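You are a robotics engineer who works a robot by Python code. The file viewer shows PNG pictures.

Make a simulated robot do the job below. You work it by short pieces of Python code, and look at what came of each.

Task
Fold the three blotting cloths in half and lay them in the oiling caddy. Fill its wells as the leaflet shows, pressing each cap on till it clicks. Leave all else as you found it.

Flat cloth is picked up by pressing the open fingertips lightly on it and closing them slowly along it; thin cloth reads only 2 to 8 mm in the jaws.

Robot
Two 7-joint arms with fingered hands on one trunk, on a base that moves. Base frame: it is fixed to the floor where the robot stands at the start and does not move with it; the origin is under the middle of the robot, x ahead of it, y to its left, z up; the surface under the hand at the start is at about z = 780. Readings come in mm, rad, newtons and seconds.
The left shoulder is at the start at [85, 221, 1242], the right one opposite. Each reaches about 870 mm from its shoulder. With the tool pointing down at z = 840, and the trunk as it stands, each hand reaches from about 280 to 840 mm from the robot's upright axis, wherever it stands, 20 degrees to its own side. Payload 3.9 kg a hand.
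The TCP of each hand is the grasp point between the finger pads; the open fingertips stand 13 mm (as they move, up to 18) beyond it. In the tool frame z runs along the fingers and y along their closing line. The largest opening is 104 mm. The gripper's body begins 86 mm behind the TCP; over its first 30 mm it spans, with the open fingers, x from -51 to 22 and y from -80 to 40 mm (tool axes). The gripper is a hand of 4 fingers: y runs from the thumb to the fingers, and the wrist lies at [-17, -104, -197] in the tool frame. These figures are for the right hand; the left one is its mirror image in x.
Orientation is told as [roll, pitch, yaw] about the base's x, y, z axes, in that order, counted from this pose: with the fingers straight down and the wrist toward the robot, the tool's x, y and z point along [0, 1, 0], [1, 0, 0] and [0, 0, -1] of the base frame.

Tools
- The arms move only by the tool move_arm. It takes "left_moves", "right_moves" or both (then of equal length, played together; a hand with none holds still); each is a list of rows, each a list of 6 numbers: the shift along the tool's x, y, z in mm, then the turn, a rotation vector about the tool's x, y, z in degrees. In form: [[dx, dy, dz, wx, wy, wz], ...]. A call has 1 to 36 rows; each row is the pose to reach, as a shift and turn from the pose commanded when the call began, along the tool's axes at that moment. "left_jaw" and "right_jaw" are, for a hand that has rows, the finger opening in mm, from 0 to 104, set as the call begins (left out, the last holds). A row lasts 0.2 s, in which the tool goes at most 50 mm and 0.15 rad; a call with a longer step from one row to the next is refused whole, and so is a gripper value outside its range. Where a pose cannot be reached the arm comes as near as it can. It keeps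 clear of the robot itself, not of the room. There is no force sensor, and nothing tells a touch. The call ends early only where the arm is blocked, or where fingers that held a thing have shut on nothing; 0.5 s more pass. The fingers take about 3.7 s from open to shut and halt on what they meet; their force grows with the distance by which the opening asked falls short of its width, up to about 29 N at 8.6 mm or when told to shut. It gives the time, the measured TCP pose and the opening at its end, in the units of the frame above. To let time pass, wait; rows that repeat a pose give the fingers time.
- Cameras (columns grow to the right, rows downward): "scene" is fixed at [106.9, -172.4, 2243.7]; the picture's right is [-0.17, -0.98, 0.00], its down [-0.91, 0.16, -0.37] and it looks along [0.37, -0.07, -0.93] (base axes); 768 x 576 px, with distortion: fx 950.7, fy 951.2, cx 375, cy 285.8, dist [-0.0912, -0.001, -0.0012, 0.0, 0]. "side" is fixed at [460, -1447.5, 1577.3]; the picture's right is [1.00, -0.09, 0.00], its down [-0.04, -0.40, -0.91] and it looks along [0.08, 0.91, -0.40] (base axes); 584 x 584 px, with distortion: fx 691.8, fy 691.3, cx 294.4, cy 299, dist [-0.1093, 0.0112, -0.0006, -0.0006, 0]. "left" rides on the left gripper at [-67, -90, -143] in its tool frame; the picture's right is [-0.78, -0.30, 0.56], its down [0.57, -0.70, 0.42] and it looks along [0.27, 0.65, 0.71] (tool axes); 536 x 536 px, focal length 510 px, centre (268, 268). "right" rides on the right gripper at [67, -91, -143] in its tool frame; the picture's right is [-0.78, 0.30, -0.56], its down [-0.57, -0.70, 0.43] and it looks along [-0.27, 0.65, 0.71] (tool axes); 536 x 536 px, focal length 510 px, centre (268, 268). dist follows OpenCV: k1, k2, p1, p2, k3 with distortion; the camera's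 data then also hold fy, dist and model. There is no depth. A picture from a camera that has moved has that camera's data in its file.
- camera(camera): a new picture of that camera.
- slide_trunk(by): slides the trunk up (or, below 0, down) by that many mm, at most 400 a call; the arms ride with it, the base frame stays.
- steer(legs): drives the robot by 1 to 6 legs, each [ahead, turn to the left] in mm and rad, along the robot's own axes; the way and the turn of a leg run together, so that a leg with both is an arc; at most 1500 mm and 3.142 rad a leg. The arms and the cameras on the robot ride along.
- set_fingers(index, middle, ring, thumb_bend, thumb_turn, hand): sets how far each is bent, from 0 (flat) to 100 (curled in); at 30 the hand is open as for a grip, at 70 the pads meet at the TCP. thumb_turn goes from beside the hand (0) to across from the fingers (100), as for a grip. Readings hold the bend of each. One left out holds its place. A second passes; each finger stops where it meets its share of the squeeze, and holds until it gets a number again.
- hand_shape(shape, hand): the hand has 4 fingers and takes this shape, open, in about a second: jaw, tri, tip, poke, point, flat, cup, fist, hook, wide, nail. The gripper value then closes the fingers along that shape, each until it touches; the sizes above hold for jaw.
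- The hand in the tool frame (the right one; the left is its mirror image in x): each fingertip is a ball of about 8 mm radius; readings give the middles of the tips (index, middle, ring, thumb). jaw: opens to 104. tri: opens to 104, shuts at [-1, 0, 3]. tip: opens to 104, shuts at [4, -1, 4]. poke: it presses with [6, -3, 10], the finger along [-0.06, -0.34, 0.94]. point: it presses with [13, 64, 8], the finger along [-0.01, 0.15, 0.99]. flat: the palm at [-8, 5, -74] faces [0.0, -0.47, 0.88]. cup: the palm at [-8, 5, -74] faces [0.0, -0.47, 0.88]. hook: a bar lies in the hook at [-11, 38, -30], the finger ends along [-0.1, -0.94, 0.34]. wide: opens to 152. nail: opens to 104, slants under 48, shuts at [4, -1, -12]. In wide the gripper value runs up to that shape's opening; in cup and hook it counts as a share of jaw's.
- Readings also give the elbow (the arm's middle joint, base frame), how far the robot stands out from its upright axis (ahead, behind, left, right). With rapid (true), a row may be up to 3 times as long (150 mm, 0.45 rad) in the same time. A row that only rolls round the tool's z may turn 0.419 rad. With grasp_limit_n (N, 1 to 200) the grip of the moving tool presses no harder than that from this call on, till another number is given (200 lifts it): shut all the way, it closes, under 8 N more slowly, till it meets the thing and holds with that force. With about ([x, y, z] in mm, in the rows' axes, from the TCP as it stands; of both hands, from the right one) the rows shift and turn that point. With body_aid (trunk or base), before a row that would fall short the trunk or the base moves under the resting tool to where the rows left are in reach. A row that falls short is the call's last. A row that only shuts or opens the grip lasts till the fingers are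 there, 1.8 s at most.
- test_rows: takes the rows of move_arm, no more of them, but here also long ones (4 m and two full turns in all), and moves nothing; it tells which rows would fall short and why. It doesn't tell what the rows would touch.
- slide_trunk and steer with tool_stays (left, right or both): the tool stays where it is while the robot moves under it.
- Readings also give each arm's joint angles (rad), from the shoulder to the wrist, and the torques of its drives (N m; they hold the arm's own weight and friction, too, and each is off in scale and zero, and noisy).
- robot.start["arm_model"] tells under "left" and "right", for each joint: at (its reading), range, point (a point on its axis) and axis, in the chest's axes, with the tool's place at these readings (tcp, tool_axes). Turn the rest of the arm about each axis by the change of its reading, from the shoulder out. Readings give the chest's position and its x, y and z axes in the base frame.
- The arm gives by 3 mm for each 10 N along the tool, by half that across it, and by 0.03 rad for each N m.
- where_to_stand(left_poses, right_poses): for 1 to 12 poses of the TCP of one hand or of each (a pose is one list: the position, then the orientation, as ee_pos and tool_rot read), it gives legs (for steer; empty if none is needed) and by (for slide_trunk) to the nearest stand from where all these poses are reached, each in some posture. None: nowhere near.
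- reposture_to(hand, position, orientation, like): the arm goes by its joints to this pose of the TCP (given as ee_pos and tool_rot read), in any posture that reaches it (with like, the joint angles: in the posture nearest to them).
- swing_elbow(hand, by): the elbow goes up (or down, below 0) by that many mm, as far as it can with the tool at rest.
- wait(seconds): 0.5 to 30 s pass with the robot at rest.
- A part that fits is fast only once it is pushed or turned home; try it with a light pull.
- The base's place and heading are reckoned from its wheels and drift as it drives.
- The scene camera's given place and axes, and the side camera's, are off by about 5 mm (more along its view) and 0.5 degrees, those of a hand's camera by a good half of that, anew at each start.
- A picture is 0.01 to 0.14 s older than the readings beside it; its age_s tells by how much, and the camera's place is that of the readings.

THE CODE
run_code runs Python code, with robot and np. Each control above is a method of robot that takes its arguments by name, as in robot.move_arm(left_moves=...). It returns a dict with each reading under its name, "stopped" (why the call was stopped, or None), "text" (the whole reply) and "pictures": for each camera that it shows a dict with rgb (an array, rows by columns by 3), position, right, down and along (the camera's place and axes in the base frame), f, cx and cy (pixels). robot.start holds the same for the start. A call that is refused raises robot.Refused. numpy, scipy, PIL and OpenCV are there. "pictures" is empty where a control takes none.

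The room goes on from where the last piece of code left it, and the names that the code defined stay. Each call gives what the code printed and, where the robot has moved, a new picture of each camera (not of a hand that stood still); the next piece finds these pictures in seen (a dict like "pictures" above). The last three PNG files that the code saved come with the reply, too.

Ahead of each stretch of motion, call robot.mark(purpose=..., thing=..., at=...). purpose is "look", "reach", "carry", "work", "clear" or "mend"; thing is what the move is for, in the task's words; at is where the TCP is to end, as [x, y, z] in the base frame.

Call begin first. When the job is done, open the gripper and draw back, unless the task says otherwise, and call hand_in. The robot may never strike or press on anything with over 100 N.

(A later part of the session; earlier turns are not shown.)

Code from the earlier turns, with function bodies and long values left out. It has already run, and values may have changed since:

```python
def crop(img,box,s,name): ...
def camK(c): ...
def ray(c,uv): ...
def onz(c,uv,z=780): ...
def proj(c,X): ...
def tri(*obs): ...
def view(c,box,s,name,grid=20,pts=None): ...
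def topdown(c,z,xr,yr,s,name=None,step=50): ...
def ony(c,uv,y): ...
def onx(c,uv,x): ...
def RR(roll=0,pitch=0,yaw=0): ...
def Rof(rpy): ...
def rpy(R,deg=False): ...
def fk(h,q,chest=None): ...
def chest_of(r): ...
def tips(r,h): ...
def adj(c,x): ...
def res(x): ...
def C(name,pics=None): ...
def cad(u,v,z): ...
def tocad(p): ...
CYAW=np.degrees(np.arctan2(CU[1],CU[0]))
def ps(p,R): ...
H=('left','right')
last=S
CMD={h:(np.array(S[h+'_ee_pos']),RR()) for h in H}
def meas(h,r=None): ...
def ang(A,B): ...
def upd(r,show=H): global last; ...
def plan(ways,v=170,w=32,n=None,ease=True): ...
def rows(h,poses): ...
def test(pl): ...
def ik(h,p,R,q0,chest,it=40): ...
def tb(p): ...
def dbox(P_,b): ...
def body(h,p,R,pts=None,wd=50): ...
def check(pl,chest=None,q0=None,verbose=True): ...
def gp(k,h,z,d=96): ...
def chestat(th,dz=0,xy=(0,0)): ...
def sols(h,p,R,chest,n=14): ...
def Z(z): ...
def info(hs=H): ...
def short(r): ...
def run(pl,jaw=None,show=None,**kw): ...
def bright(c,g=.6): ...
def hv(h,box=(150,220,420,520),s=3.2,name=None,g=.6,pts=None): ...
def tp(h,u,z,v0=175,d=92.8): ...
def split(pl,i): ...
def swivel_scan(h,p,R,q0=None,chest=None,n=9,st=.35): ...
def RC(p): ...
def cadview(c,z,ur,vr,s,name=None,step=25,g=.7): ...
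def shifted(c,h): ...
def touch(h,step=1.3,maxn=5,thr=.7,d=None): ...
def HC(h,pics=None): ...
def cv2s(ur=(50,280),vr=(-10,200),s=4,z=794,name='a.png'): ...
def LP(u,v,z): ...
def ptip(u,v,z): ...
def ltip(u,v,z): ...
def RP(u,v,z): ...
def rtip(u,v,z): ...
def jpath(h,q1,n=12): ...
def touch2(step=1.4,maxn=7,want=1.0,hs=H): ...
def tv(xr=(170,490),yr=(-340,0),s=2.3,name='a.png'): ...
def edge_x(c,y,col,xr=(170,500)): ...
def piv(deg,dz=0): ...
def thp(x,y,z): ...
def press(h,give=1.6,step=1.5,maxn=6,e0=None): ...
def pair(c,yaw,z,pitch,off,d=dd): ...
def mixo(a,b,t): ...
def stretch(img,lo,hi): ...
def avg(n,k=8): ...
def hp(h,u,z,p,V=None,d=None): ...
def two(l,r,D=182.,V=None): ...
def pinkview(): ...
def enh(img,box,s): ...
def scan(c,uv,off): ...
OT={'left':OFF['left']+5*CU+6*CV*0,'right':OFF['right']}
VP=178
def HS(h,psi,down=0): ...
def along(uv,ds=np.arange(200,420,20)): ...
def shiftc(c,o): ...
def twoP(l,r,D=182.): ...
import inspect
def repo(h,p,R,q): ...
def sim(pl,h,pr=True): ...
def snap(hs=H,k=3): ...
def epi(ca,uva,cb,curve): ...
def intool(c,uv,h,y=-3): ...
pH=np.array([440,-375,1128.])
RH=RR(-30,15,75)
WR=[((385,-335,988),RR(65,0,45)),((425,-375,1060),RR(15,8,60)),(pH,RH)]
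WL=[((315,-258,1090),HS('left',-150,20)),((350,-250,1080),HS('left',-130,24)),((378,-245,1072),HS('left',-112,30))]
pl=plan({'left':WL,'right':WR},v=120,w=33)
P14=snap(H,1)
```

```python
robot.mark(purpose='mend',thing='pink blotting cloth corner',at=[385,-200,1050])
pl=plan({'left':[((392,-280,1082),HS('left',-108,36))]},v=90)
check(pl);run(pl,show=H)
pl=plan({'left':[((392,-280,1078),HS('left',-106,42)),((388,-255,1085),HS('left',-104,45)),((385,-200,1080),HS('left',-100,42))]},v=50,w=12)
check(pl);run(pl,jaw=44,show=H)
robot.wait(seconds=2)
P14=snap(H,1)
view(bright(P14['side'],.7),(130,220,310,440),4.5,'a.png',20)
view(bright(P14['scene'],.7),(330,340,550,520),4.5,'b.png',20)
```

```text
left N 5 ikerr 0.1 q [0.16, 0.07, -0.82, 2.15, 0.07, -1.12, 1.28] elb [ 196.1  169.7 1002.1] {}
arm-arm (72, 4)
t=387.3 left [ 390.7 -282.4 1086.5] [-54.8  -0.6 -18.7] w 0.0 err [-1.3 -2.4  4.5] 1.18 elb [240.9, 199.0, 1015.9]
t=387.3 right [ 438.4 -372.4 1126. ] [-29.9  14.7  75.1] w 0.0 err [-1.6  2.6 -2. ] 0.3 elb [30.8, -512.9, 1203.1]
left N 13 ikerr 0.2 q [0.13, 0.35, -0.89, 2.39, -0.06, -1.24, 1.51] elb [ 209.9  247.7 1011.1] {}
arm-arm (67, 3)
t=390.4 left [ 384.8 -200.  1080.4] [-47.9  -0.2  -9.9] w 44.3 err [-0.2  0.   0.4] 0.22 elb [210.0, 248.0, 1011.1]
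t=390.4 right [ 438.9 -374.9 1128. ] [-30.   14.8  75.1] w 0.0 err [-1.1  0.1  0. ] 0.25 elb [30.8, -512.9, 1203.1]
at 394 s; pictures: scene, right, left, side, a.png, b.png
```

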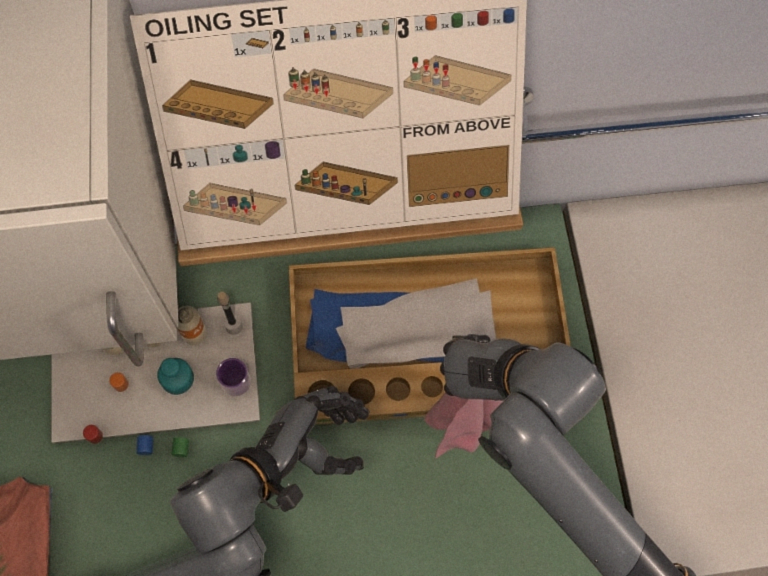

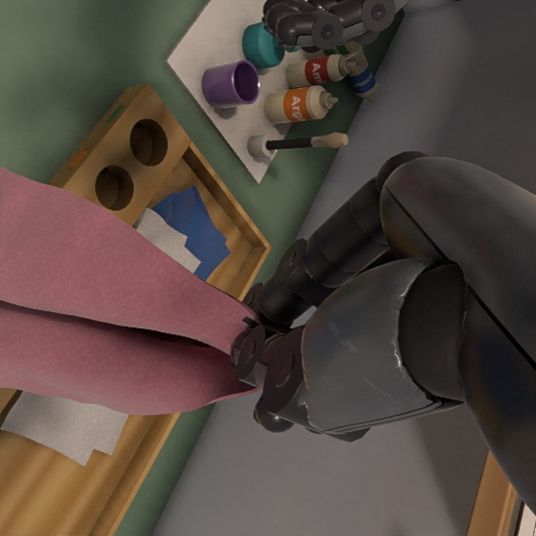

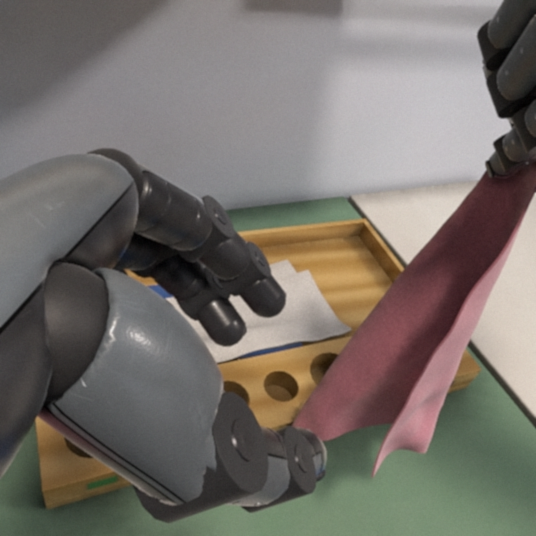

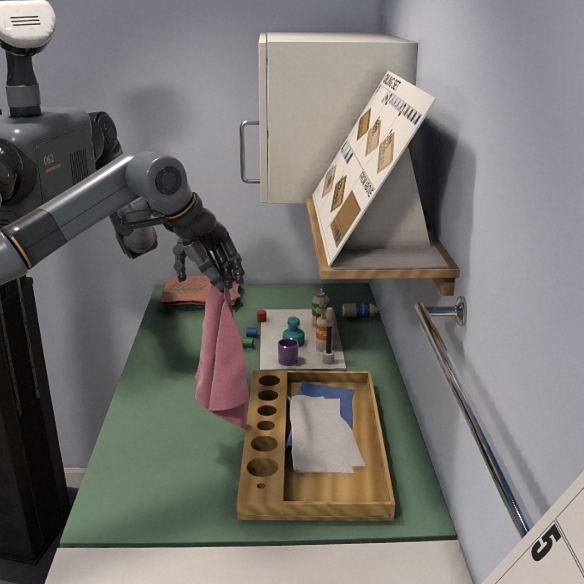

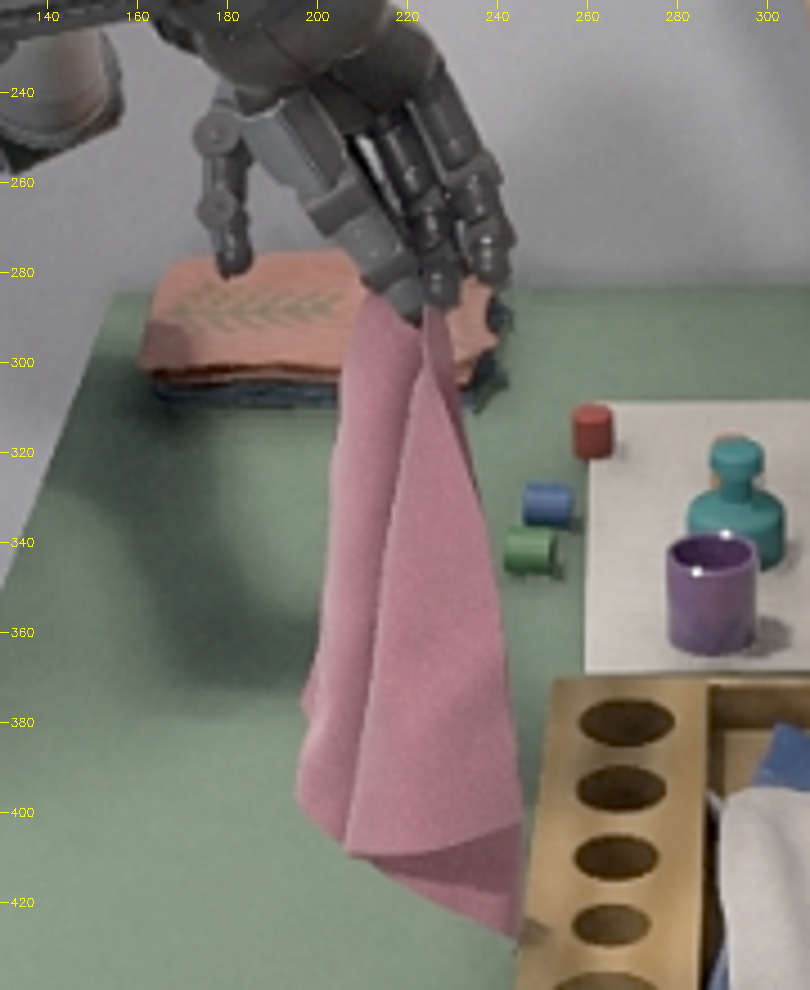

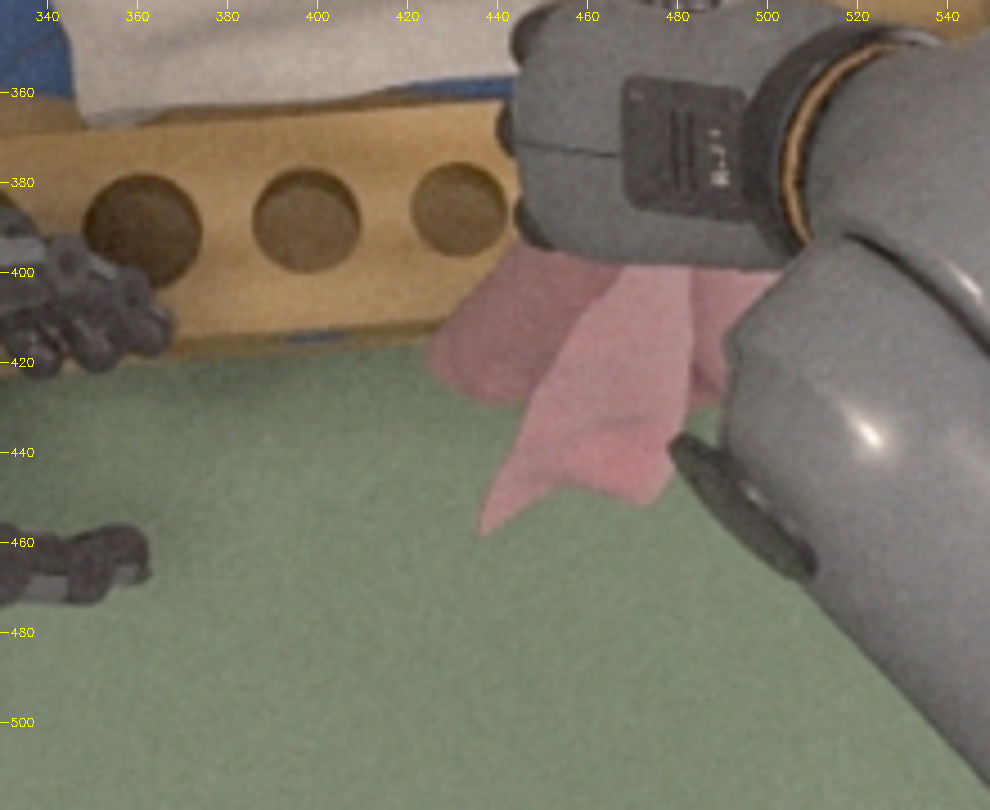

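```python
P15=snap(H,3)
sc=C('scene',P15);sd=C('side',P15);offL=np.array([-3,-7,0.]);lc=shiftc(HC('left',P15),offL)
view(bright(lc,.7),(280,330,480,500),5,'a.png',10)
view(bright(sc,.7),(410,390,510,480),9,'b.png',10)
view(bright(sd,.6),(180,340,260,440),9,'c.png',10)
print(tri((lc,(374,477)),(sc,(436,459))),tri((lc,(374,477)),(sc,(436,459)),(sd,(196.5,377))))
print(tri((lc,(426,453)),(sc,(474,452)),(sd,(195.5,396))))
print(tri((lc,(395,449)),(sc,(454,448))))
print(tri((lc,(293,428)),(sc,(425,419))))
```

```text
(array([ 374.2, -305.7,  922. ]), [0.5, 0.5]) (array([ 377.6, -307.9,  915.2]), [2.5, 2.9, 4.1])
(array([ 378.6, -362.7,  906.9]), [1.7, 1.3, 2.9])
(array([ 385.4, -334.1,  919.1]), [0.0, 0.0])
(array([ 449.7, -307.8,  854.3]), [0.3, 0.3])
at 396 s; pictures: a.png, b.png, c.png
```

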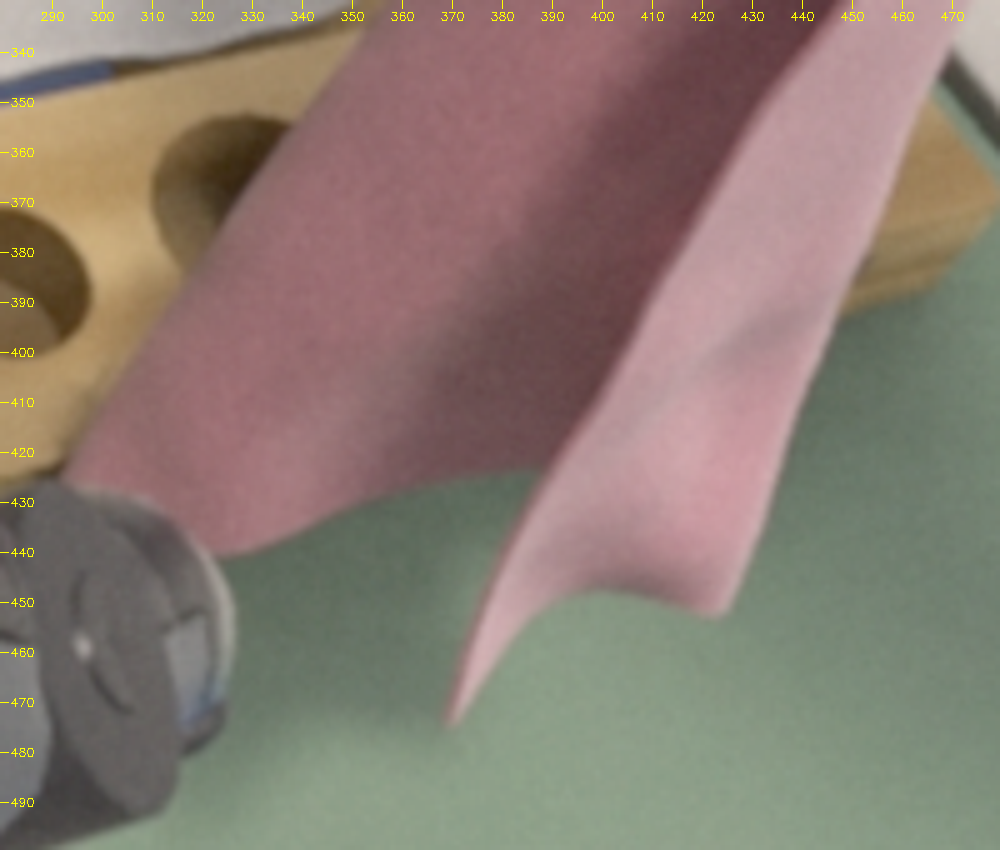

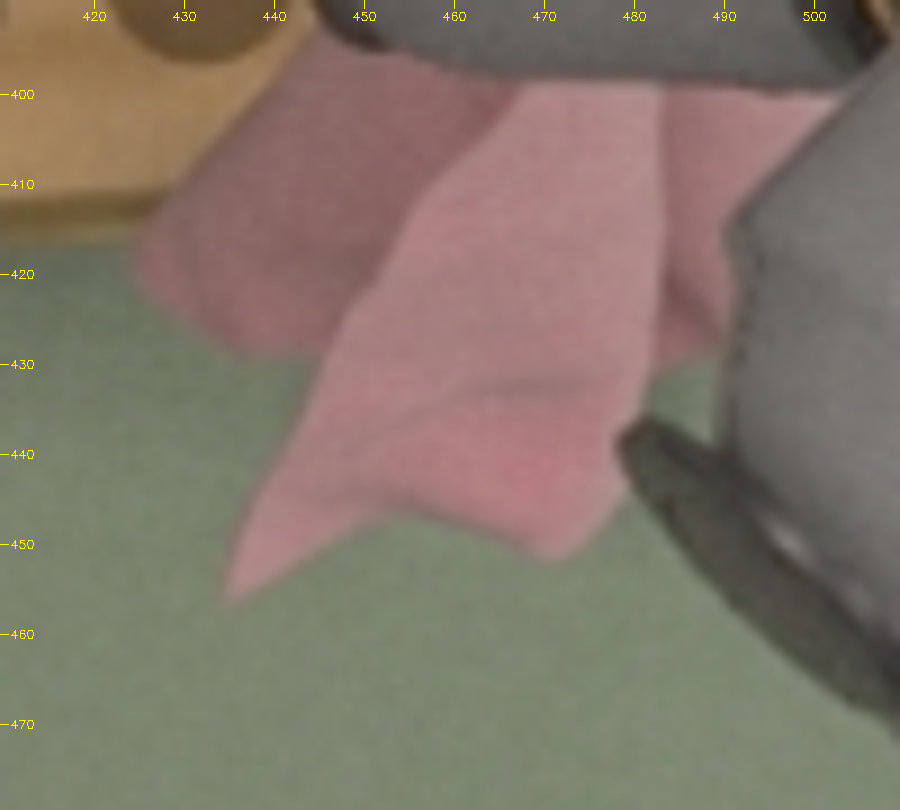

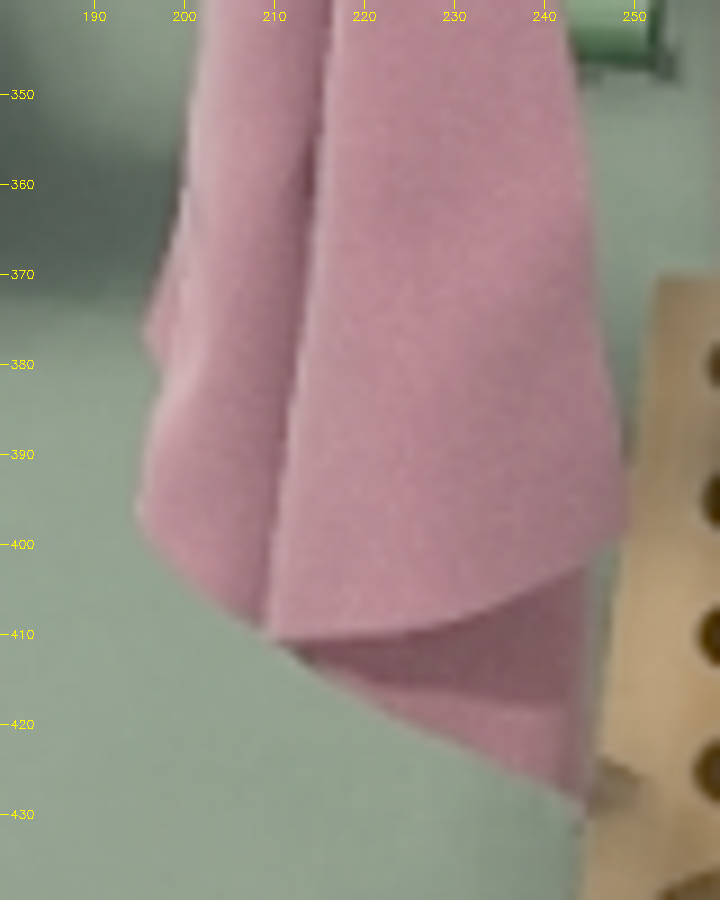

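```python
Rg=HS('left',-92,26);g=np.array([388,-327,935.])+offL
pl=plan({'left':[(g-Rg[:,2]*75+[0,0,-5],Rg),(g,Rg)]},v=110)
check(pl);print(sim(pl,'left',False).round(2))
robot.mark(purpose='reach',thing='pink blotting cloth corner',at=[float(x) for x in g])
run(pl,jaw=42);print(last['left_joint angles'])
P16=snap(['left'],1)
c=HC('left',P16);p,R=meas('left')
pts=[p+R@[x,-3,z] for x in(10,0,-10,-20,-30) for z in(-15,-5,5,15,25)]
view(bright(c,.6),(160,260,440,500),4,'a.png',20,proj(c,pts))
view(bright(P16['scene'],.7),(390,390,510,480),8,'b.png',10)
view(bright(P16['side'],.6),(170,340,260,440),9,'c.png',10)
```

```text
left N 12 ikerr 0.3 q [-0.13, -0.13, -0.88, 1.57, -0.7, -0.43, 1.85] elb [  98.1  141.4 1001.4] {}
arm-arm (144, 0)
[-0.1 -0.1 -0.9  1.6 -0.7 -0.4  1.8]
t=398.8 left [ 384.5 -334.4  934.8] [-63.8   0.2  -2.3] w 42.2 err [-0.5 -0.4 -0.2] 0.41 elb [153.9, 170.0, 996.1]
[0.038, 0.035, -0.995, 1.571, -0.744, -0.517, 2.152]
at 399 s; pictures: scene, left, side, a.png, b.png, c.png
```

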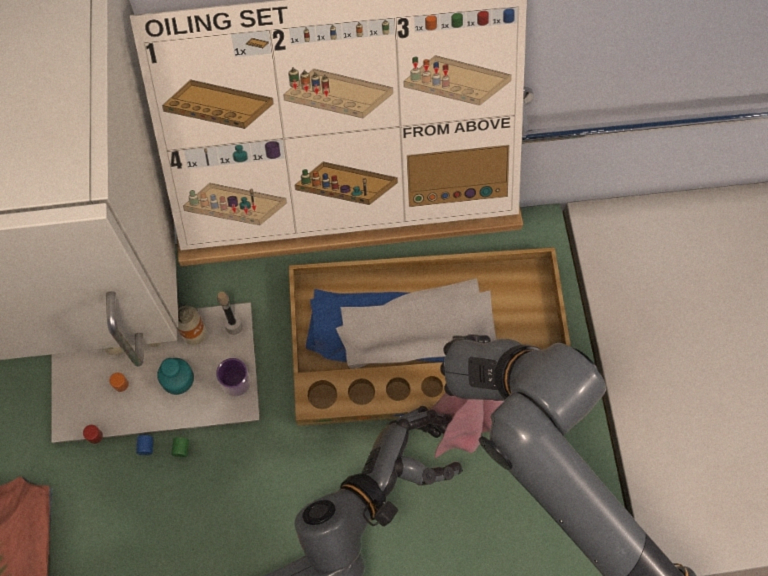

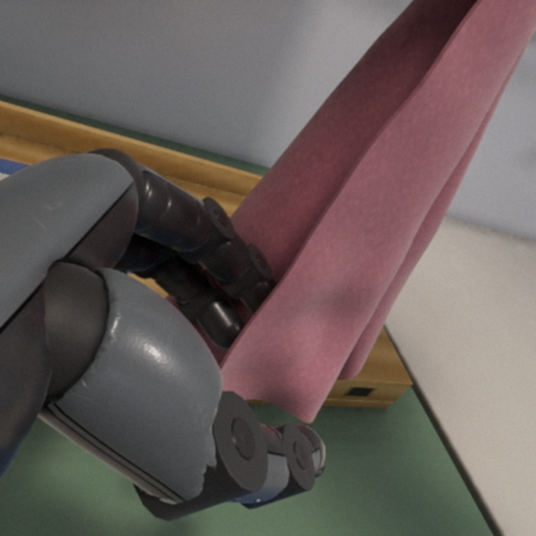

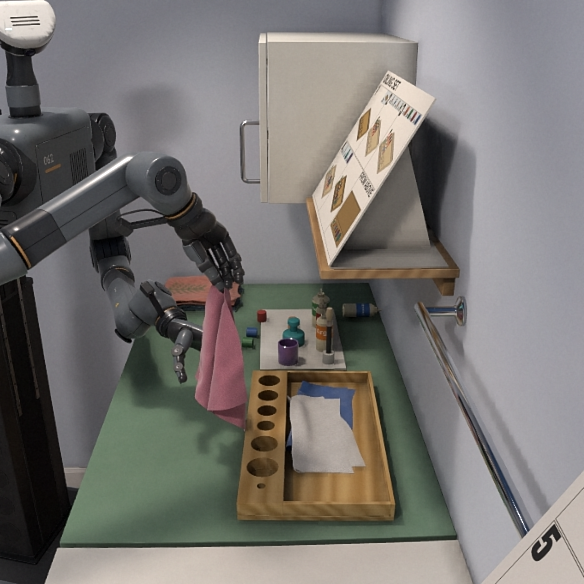

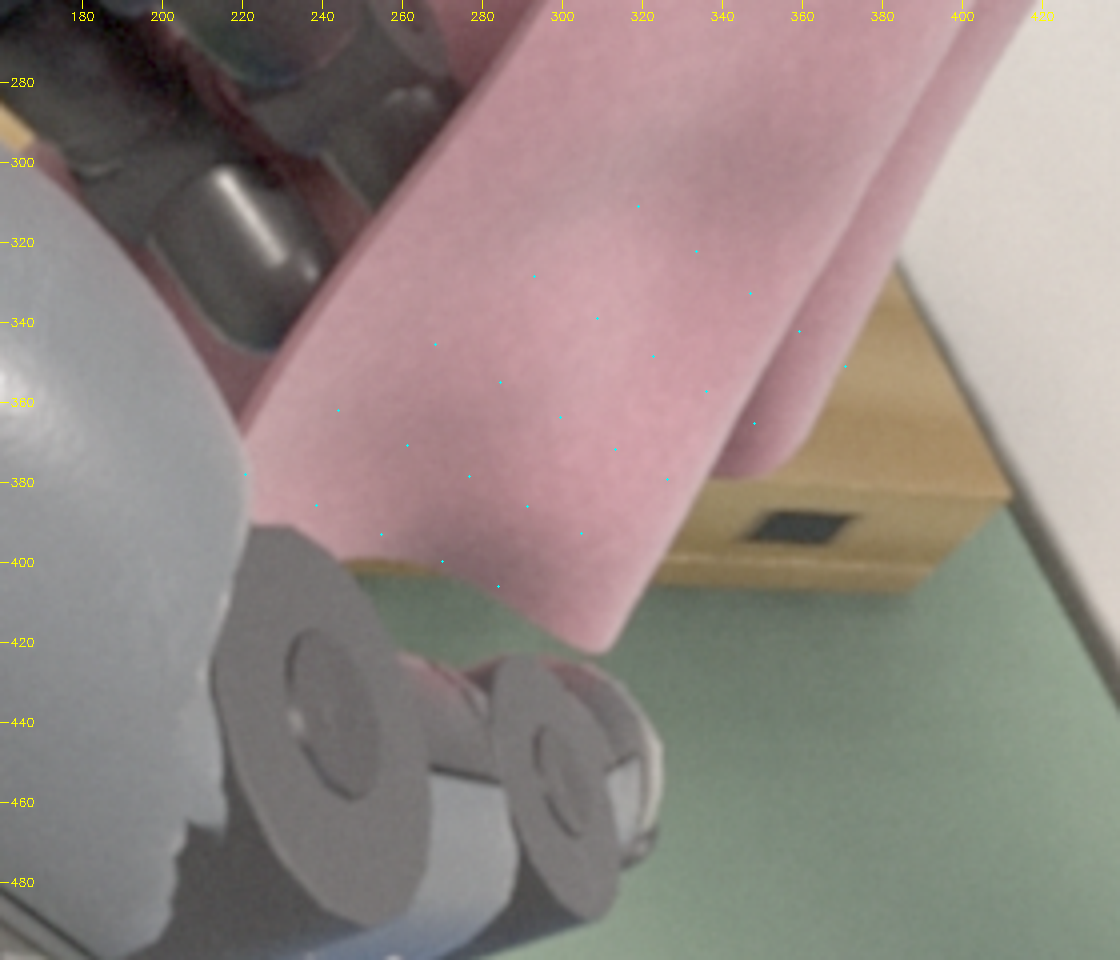

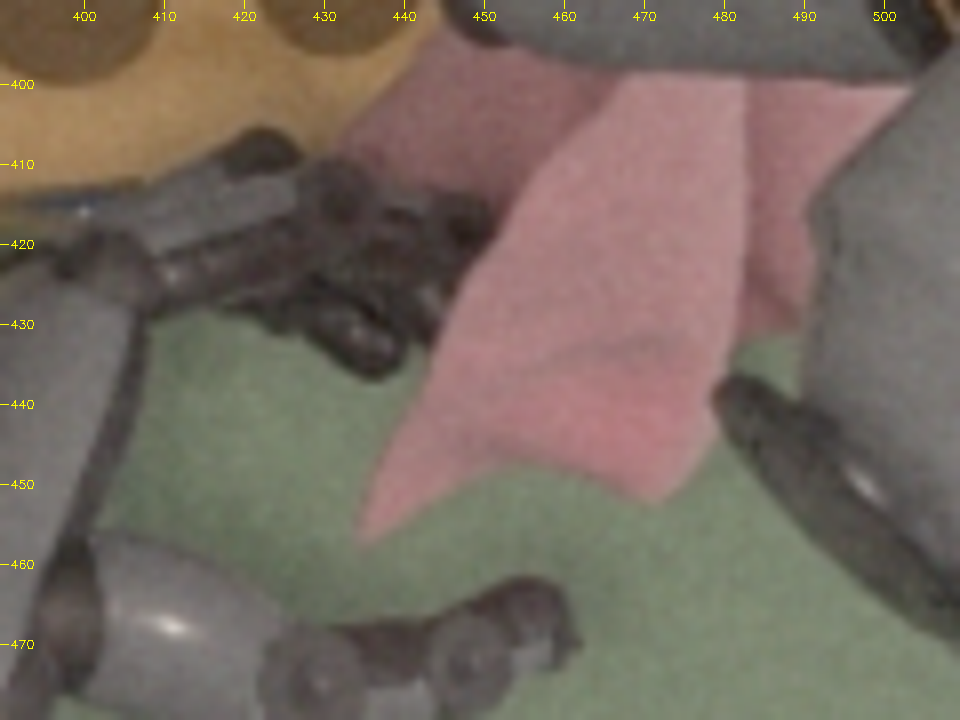

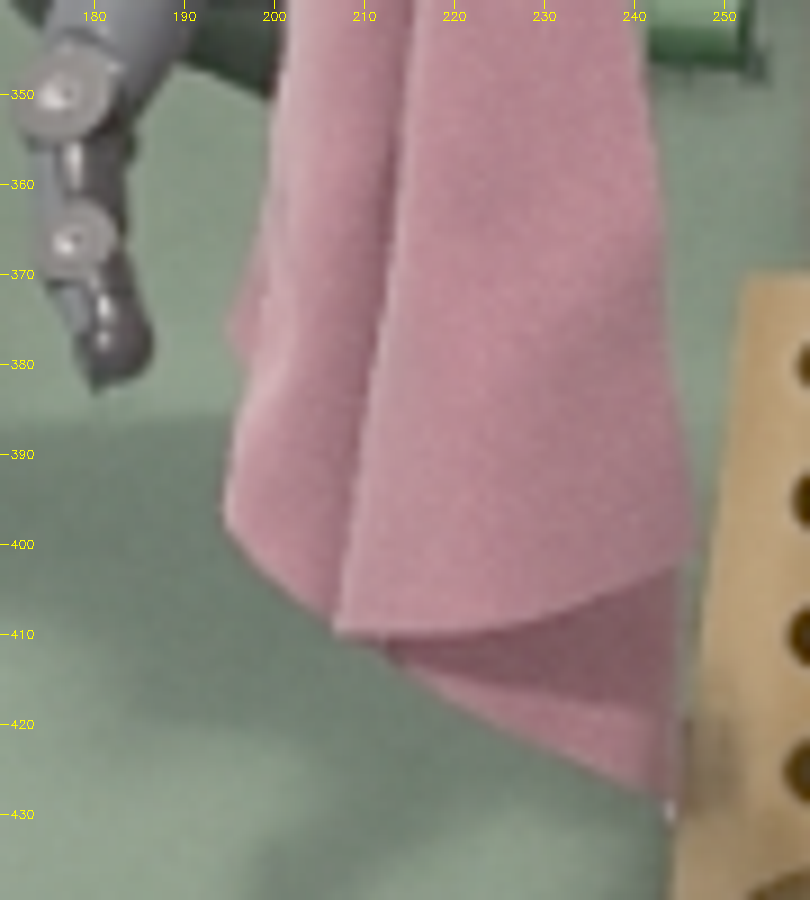

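```python
p0=CMD['left'][0]
pl={'left':[(p0+Rg@[-6,0,-4]*min(1,(i+1)/3),Rg) for i in range(8)]}
run(pl,jaw=0)
c=HC('left',{'left':robot.camera(camera='left')['pictures']['left']});p,R=meas('left')
pts=[p+R@[x,-3,z] for x in(10,0,-10,-20,-30) for z in(-15,-5,5,15,25)]
view(bright(c,.6),(160,260,440,500),4,'a.png',20,proj(c,pts));info(H)
print(np.linalg.norm(meas('left')[0]-meas('right')[0]))
```

```text
t=400.9 left [ 385.3 -333.4  941.8] [-63.8  -0.1  -2. ] w 0.0 err [ 0.3 -0.4 -0.3] 0.26 elb [153.1, 171.0, 995.9]
left [[-7.0, 4.4, 5.4], [11.0, 3.0, 5.1], [29.3, 0.7, 1.3], [1.3, -9.9, 3.8]] [70.0, 71.0, 72.0, 70.0, 100.0] tq [6.71, -9.33, -0.15, 9.15, -0.98, 0.7, -0.13]
right [[8.3, 15.0, 6.8], [-11.1, -9.5, -1.0], [-29.1, -0.9, -0.1], [5.1, 6.3, -0.9]] [59.0, 75.0, 72.0, 73.0, 100.0] tq [16.28, 7.33, 9.07, 1.22, -0.58, 0.45, 0.16]
198.08263427165957
at 401 s; pictures: scene, left, side, a.png
```

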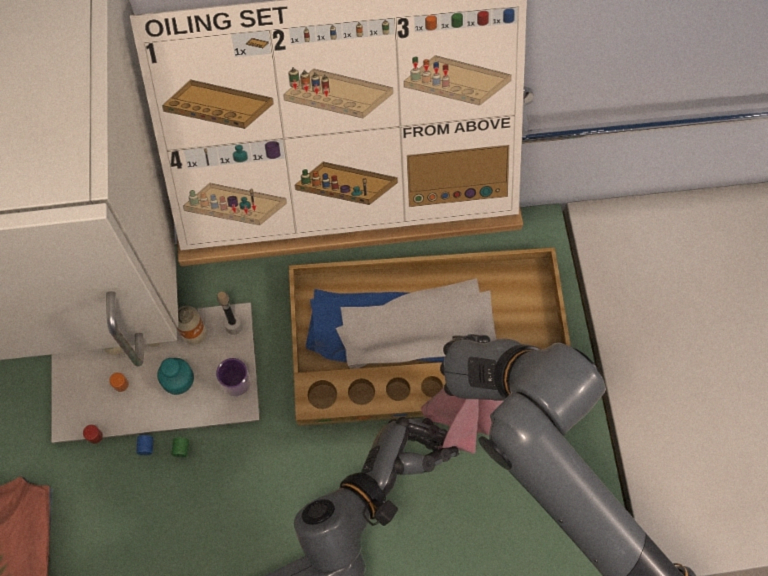

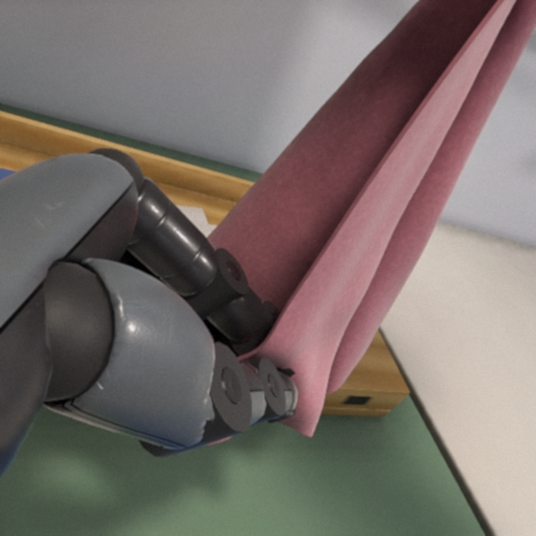

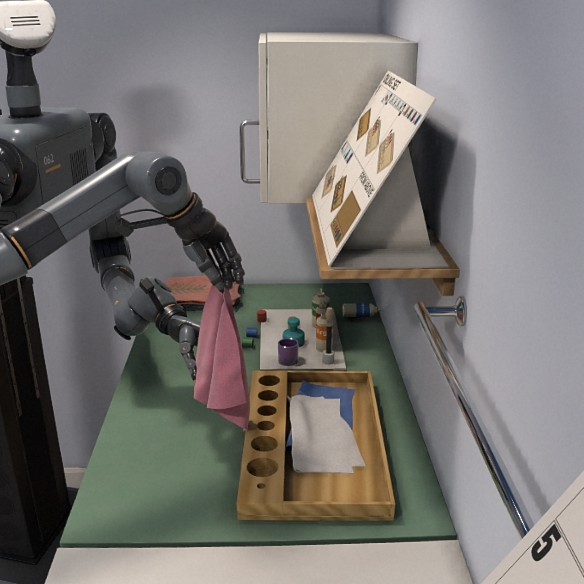

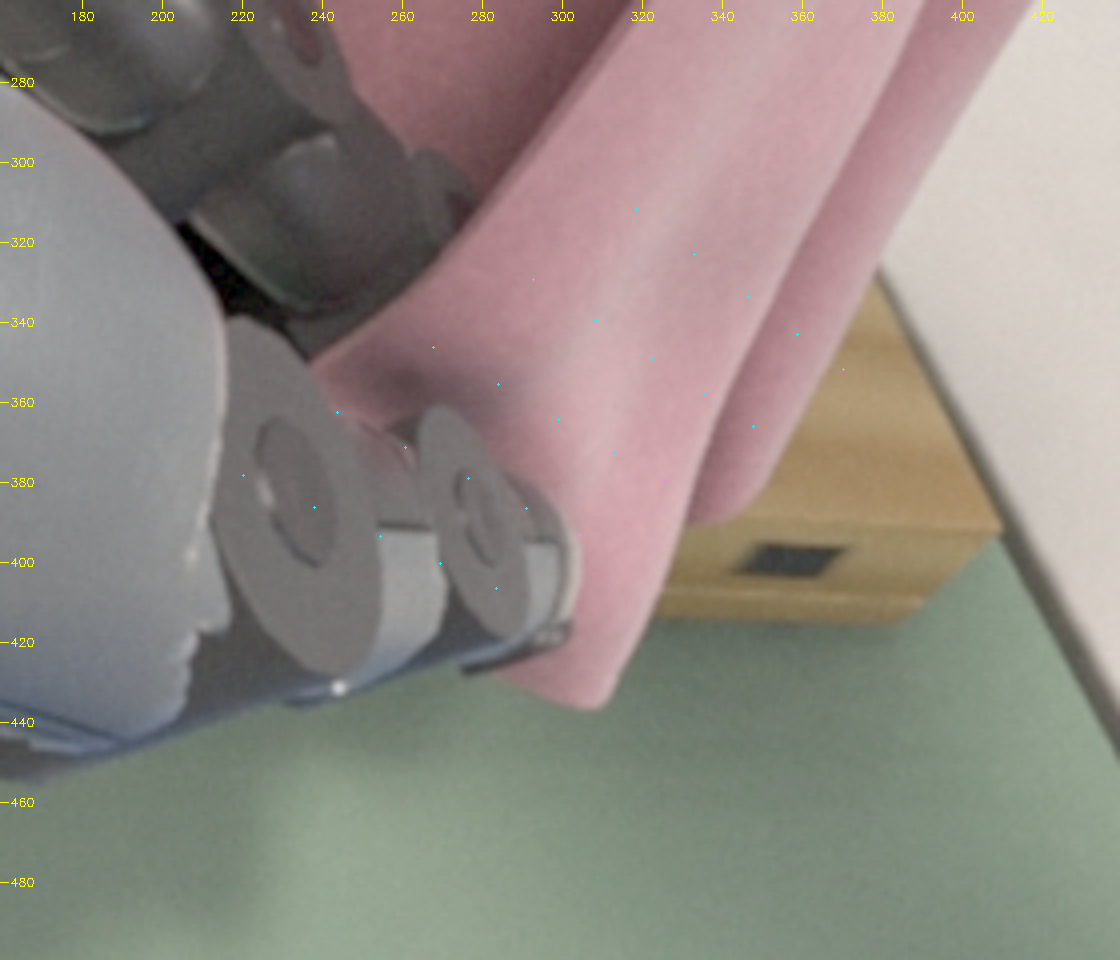

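```python
T=twoP((-75,1065,30),(-75,1065,30),D=188.)
print({h:T[h][0] for h in H})
WL=[((392,-262,990),RR(-38,-12,-4)),T['left']]
WR=[((420,-388,1100),RR(-15,-5,35)),T['right']]
pl=plan({'left':WL,'right':WR},v=110,w=30)
check(pl);print(sim(pl,'right',False).round(2),sim(pl,'left',False).round(2))
print([round(np.linalg.norm(a[0]-b[0])) for a,b in zip(pl['left'],pl['right'])])
```

```text
{'left': array([ 402.4, -194.7, 1065. ]), 'right': array([ 388.9, -383.5, 1065. ])}
left N 18 ikerr 0.1 q [0.37, 0.05, -1.2, 1.95, -0.84, -1.8, 1.21] elb [ 237.1  140.1 1017.6] {}
right N 18 ikerr 0.6 q [-0.41, 0.74, -0.08, 2.51, 0.23, -0.77, 0.47] elb [-133.7 -389.9 1080. ] {}
arm-arm (11, 17)
[-0.4  0.7 -0.1  2.5  0.2 -0.8  0.5] [ 0.4  0.1 -1.2  1.9 -0.8 -1.8  1.2]
[197, 194, 189, 185, 181, 178, 174, 172, 170, 169, 168, 168, 170, 173, 177, 182, 187, 189]
at 401 s; pictures: none, as the robot has not moved
```

```python
def twoQ(l,r,D=190.,ro=8):
    d=np.sqrt(D**2-(l[0]-r[0])**2-(l[1]-r[1])**2)/2
    return {'left':(cad(l[0],VP-d,l[1])+OT['left'],RR(-ro,-l[2],CYAW)),'right':(cad(r[0],VP+d,r[1])+OT['right'],RR(ro,-r[2],CYAW))}
T=twoQ((-15,1060,25),(-15,1060,25),D=189.)
WL=[((415,-262,992),RR(-40,-10,-4)),T['left']]
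WR=[((445,-390,1098),RR(-12,-3,35)),T['right']]
pl=plan({'left':WL,'right':WR},v=110,w=30)
check(pl);print(sim(pl,'right',False).round(2),sim(pl,'left',False).round(2))
ds=[round(np.linalg.norm(a[0]-b[0])) for a,b in zip(pl['left'],pl['right'])];print(ds)
assert max(ds)<199
robot.mark(purpose='work',thing='pink blotting cloth',at=[float(x) for x in T['left'][0]])
run(pl);print(last['left_joint angles'],last['right_joint angles'])
robot.wait(seconds=1)
P17=snap(H,1)
view(bright(P17['side'],.7),(160,220,340,440),4.5,'a.png',20)
view(bright(P17['scene'],.7),(300,320,520,500),4.5,'b.png',20)
```

```text
left N 18 ikerr 0.1 q [0.45, 0.18, -1.06, 1.99, -0.56, -1.65, 1.3] elb [ 274.6  165.6 1030.6] {}
right N 18 ikerr 0.1 q [-0.12, 0.72, -0.08, 2.33, 0.54, -0.9, 0.39] elb [ -58.  -414.2 1065.4] {}
arm-arm (53, 17)
[-0.1  0.7 -0.1  2.3  0.5 -0.9  0.4] [ 0.4  0.2 -1.1  2.  -0.6 -1.6  1.3]
[197, 193, 189, 184, 180, 177, 174, 171, 169, 168, 167, 168, 170, 173, 177, 183, 188, 190]
t=406.2 left [ 461.8 -200.5 1059.6] [ -7.9 -25.1  -5.5] w 0.0 err [-0.4 -0.7 -0.4] 0.16 elb [291.0, 171.1, 1040.1]
t=406.2 right [ 447.8 -389.9 1059.1] [  8.2 -25.1  -5.4] w 0.0 err [-0.8 -0.3 -0.9] 0.21 elb [-58.9, -409.9, 1063.2]
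[0.499, 0.223, -1.098, 1.997, -0.517, -1.674, 1.354] [-0.129, 0.707, -0.075, 2.327, 0.541, -0.901, 0.374]
at 409 s; pictures: scene, right, left, side, a.png, b.png
```

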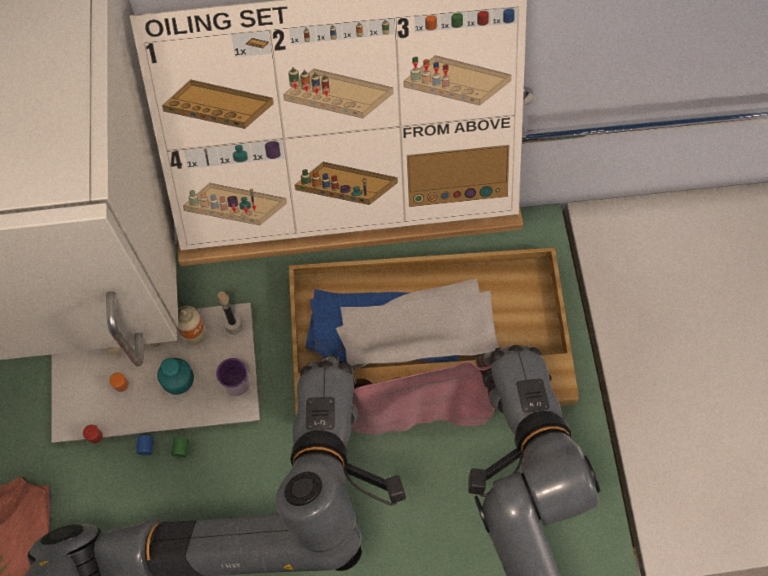

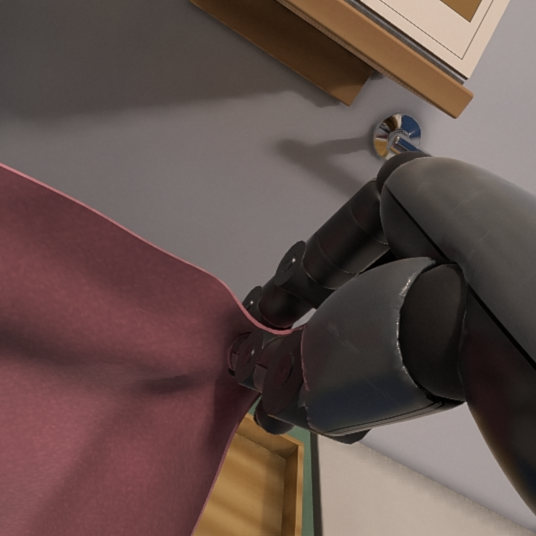

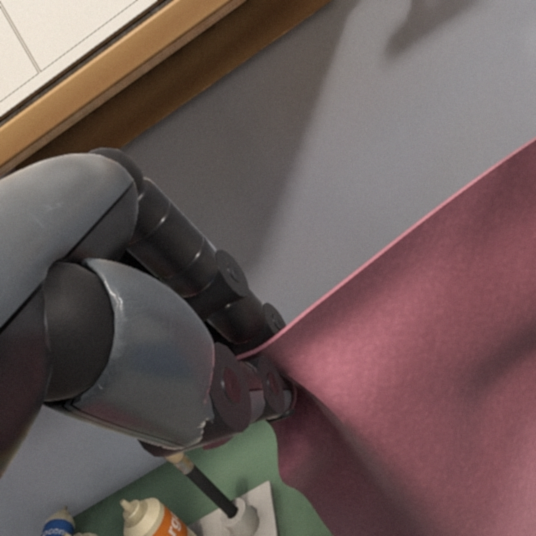

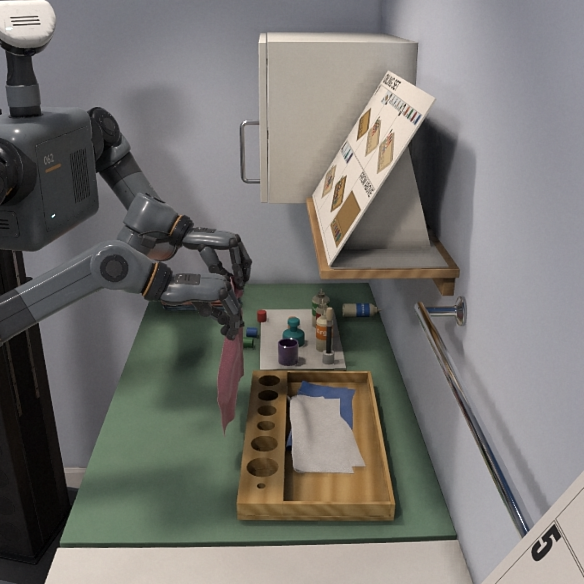

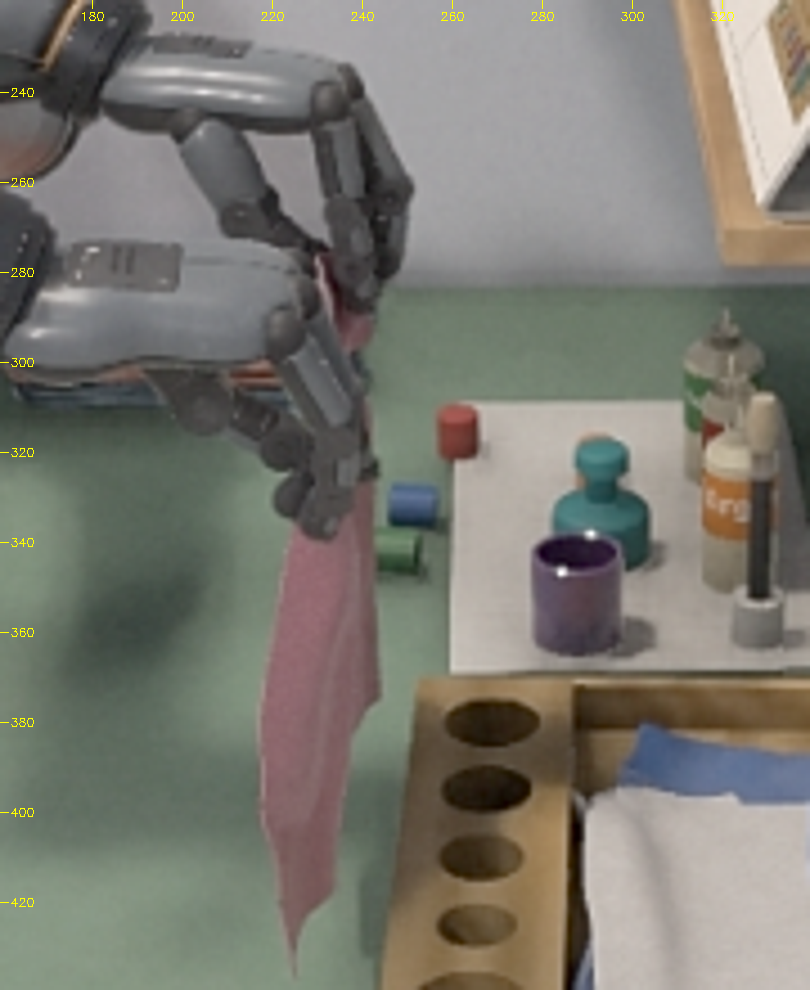

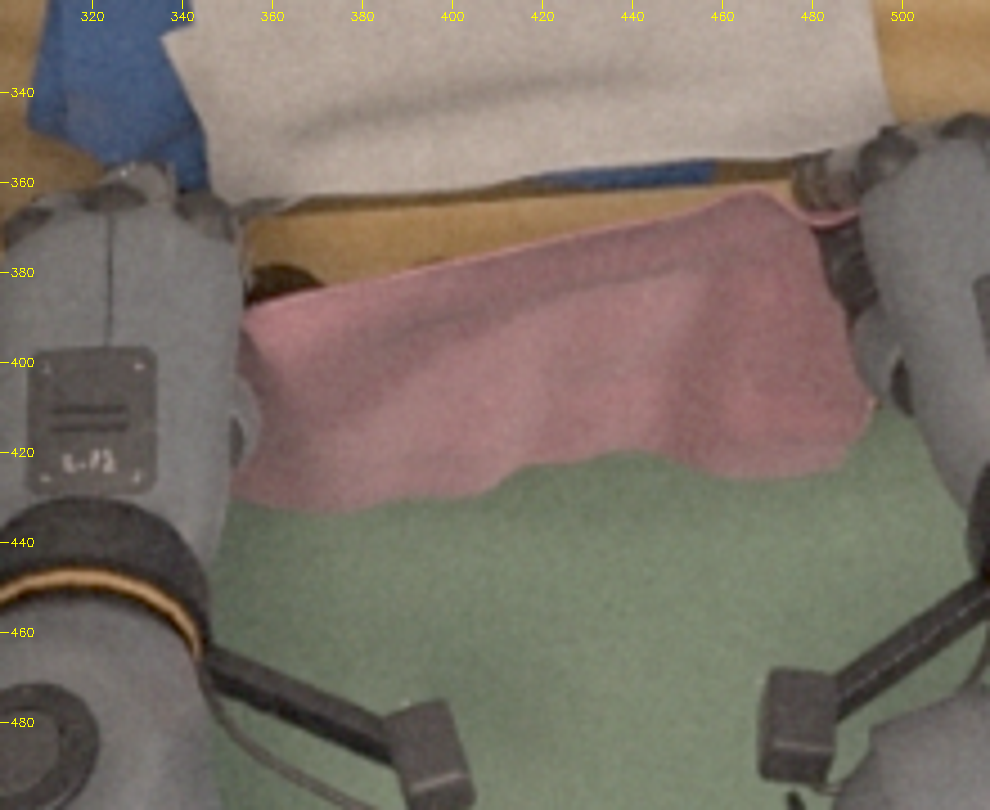

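```python
P17=snap(H,3)
sc=C('scene',P17);sd=C('side',P17)
view(bright(sd,.6),(200,350,270,450),9,'a.png',10)
for nm,uv,ys in[('R',(225,437),(-395,-405,-415)),('L',(244,375),(-165,-175,-185))]:
    for y in ys:
        X=ony(sd,uv,y);print(nm,X.round(),tocad(X).round(),proj(sc,X).round())
print('tips world',{h:tocad(tips(last,h)-OT[h]).round().tolist() for h in H})
view(bright(sc,.7),(320,350,520,450),5,'b.png',10)
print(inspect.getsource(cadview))
```

```text
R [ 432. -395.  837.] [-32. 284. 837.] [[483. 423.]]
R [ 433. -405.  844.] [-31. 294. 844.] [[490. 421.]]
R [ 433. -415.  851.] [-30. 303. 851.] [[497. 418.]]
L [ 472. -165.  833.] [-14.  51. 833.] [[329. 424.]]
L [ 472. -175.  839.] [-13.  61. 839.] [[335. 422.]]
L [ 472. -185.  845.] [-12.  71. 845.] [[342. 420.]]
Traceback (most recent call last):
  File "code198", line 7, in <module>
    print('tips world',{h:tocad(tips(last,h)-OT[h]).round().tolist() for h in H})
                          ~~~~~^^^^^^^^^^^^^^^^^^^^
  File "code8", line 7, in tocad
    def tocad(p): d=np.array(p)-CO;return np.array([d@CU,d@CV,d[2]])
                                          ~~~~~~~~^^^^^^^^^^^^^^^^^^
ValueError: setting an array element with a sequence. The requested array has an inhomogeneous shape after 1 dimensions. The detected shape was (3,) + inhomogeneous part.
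at 414 s; pictures: a.png
```

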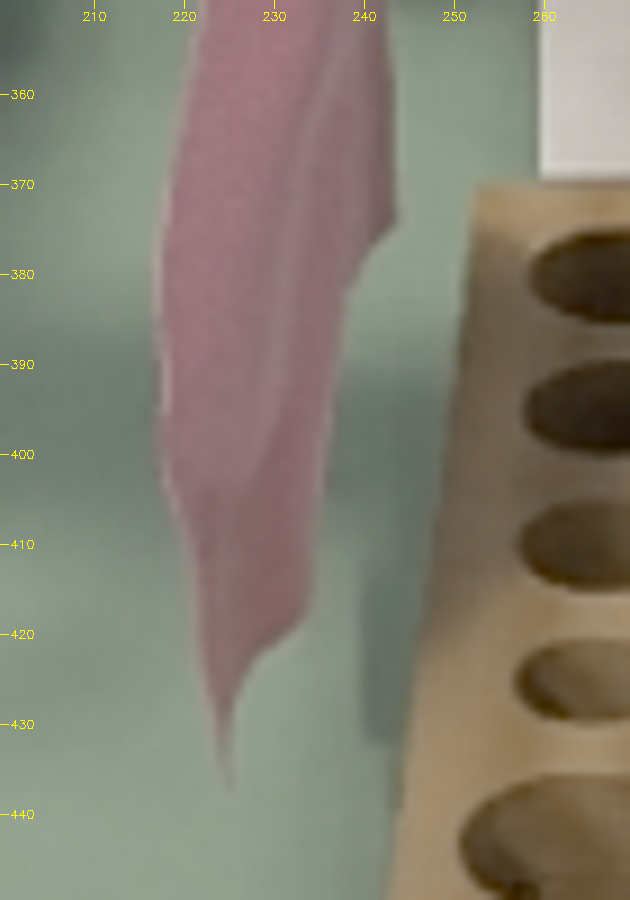

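```python
def path2(pts,D=191.,**kw):
    Ts=[twoQ(l,r,D=D) for l,r in pts]
    return plan({h:[T[h] for T in Ts] for h in H},**kw)
pl=path2([((50,1047,27),(55,1045,27)),((100,1012,30),(105,1010,30)),((165,985,35),(168,983,35))],v=85)
check(pl)
robot.mark(purpose='carry',thing='pink blotting cloth',at=[float(x) for x in pl['left'][-1][0]])
run(pl);print(last['left_joint angles'],last['right_joint angles'])
P18=snap(H,2)
view(bright(P18['side'],.7),(220,280,380,470),5,'a.png',20)
view(bright(P18['scene'],.7),(300,260,520,440),4.5,'b.png',20)
```

```text
left N 14 ikerr 0.2 q [0.65, 0.29, -1.02, 1.41, -0.56, -1.13, 1.62] elb [ 334.1  170.9 1070.9] {'shelf': (54, 6)}
right N 14 ikerr 0.2 q [0.32, 0.47, -0.3, 1.57, 0.44, -0.46, 0.23] elb [  87.1 -381.4 1047.7] {'shelf': (54, 6)}
arm-arm (53, 0)
t=417.9 left [ 641.7 -216.1  984.4] [ -7.8 -34.8  -5.4] w 0.0 err [ 0.2 -0.4 -0.6] 0.29 elb [333.0, 169.0, 1070.1]
t=417.9 right [ 630.9 -407.8  983.8] [  7.8 -35.1  -5.4] w 0.0 err [ 0.2 -0.2  0.8] 0.26 elb [87.0, -379.9, 1046.8]
[0.649, 0.284, -1.016, 1.403, -0.56, -1.126, 1.611] [0.319, 0.469, -0.3, 1.571, 0.433, -0.464, 0.232]
at 418 s; pictures: scene, right, left, side, a.png, b.png
```

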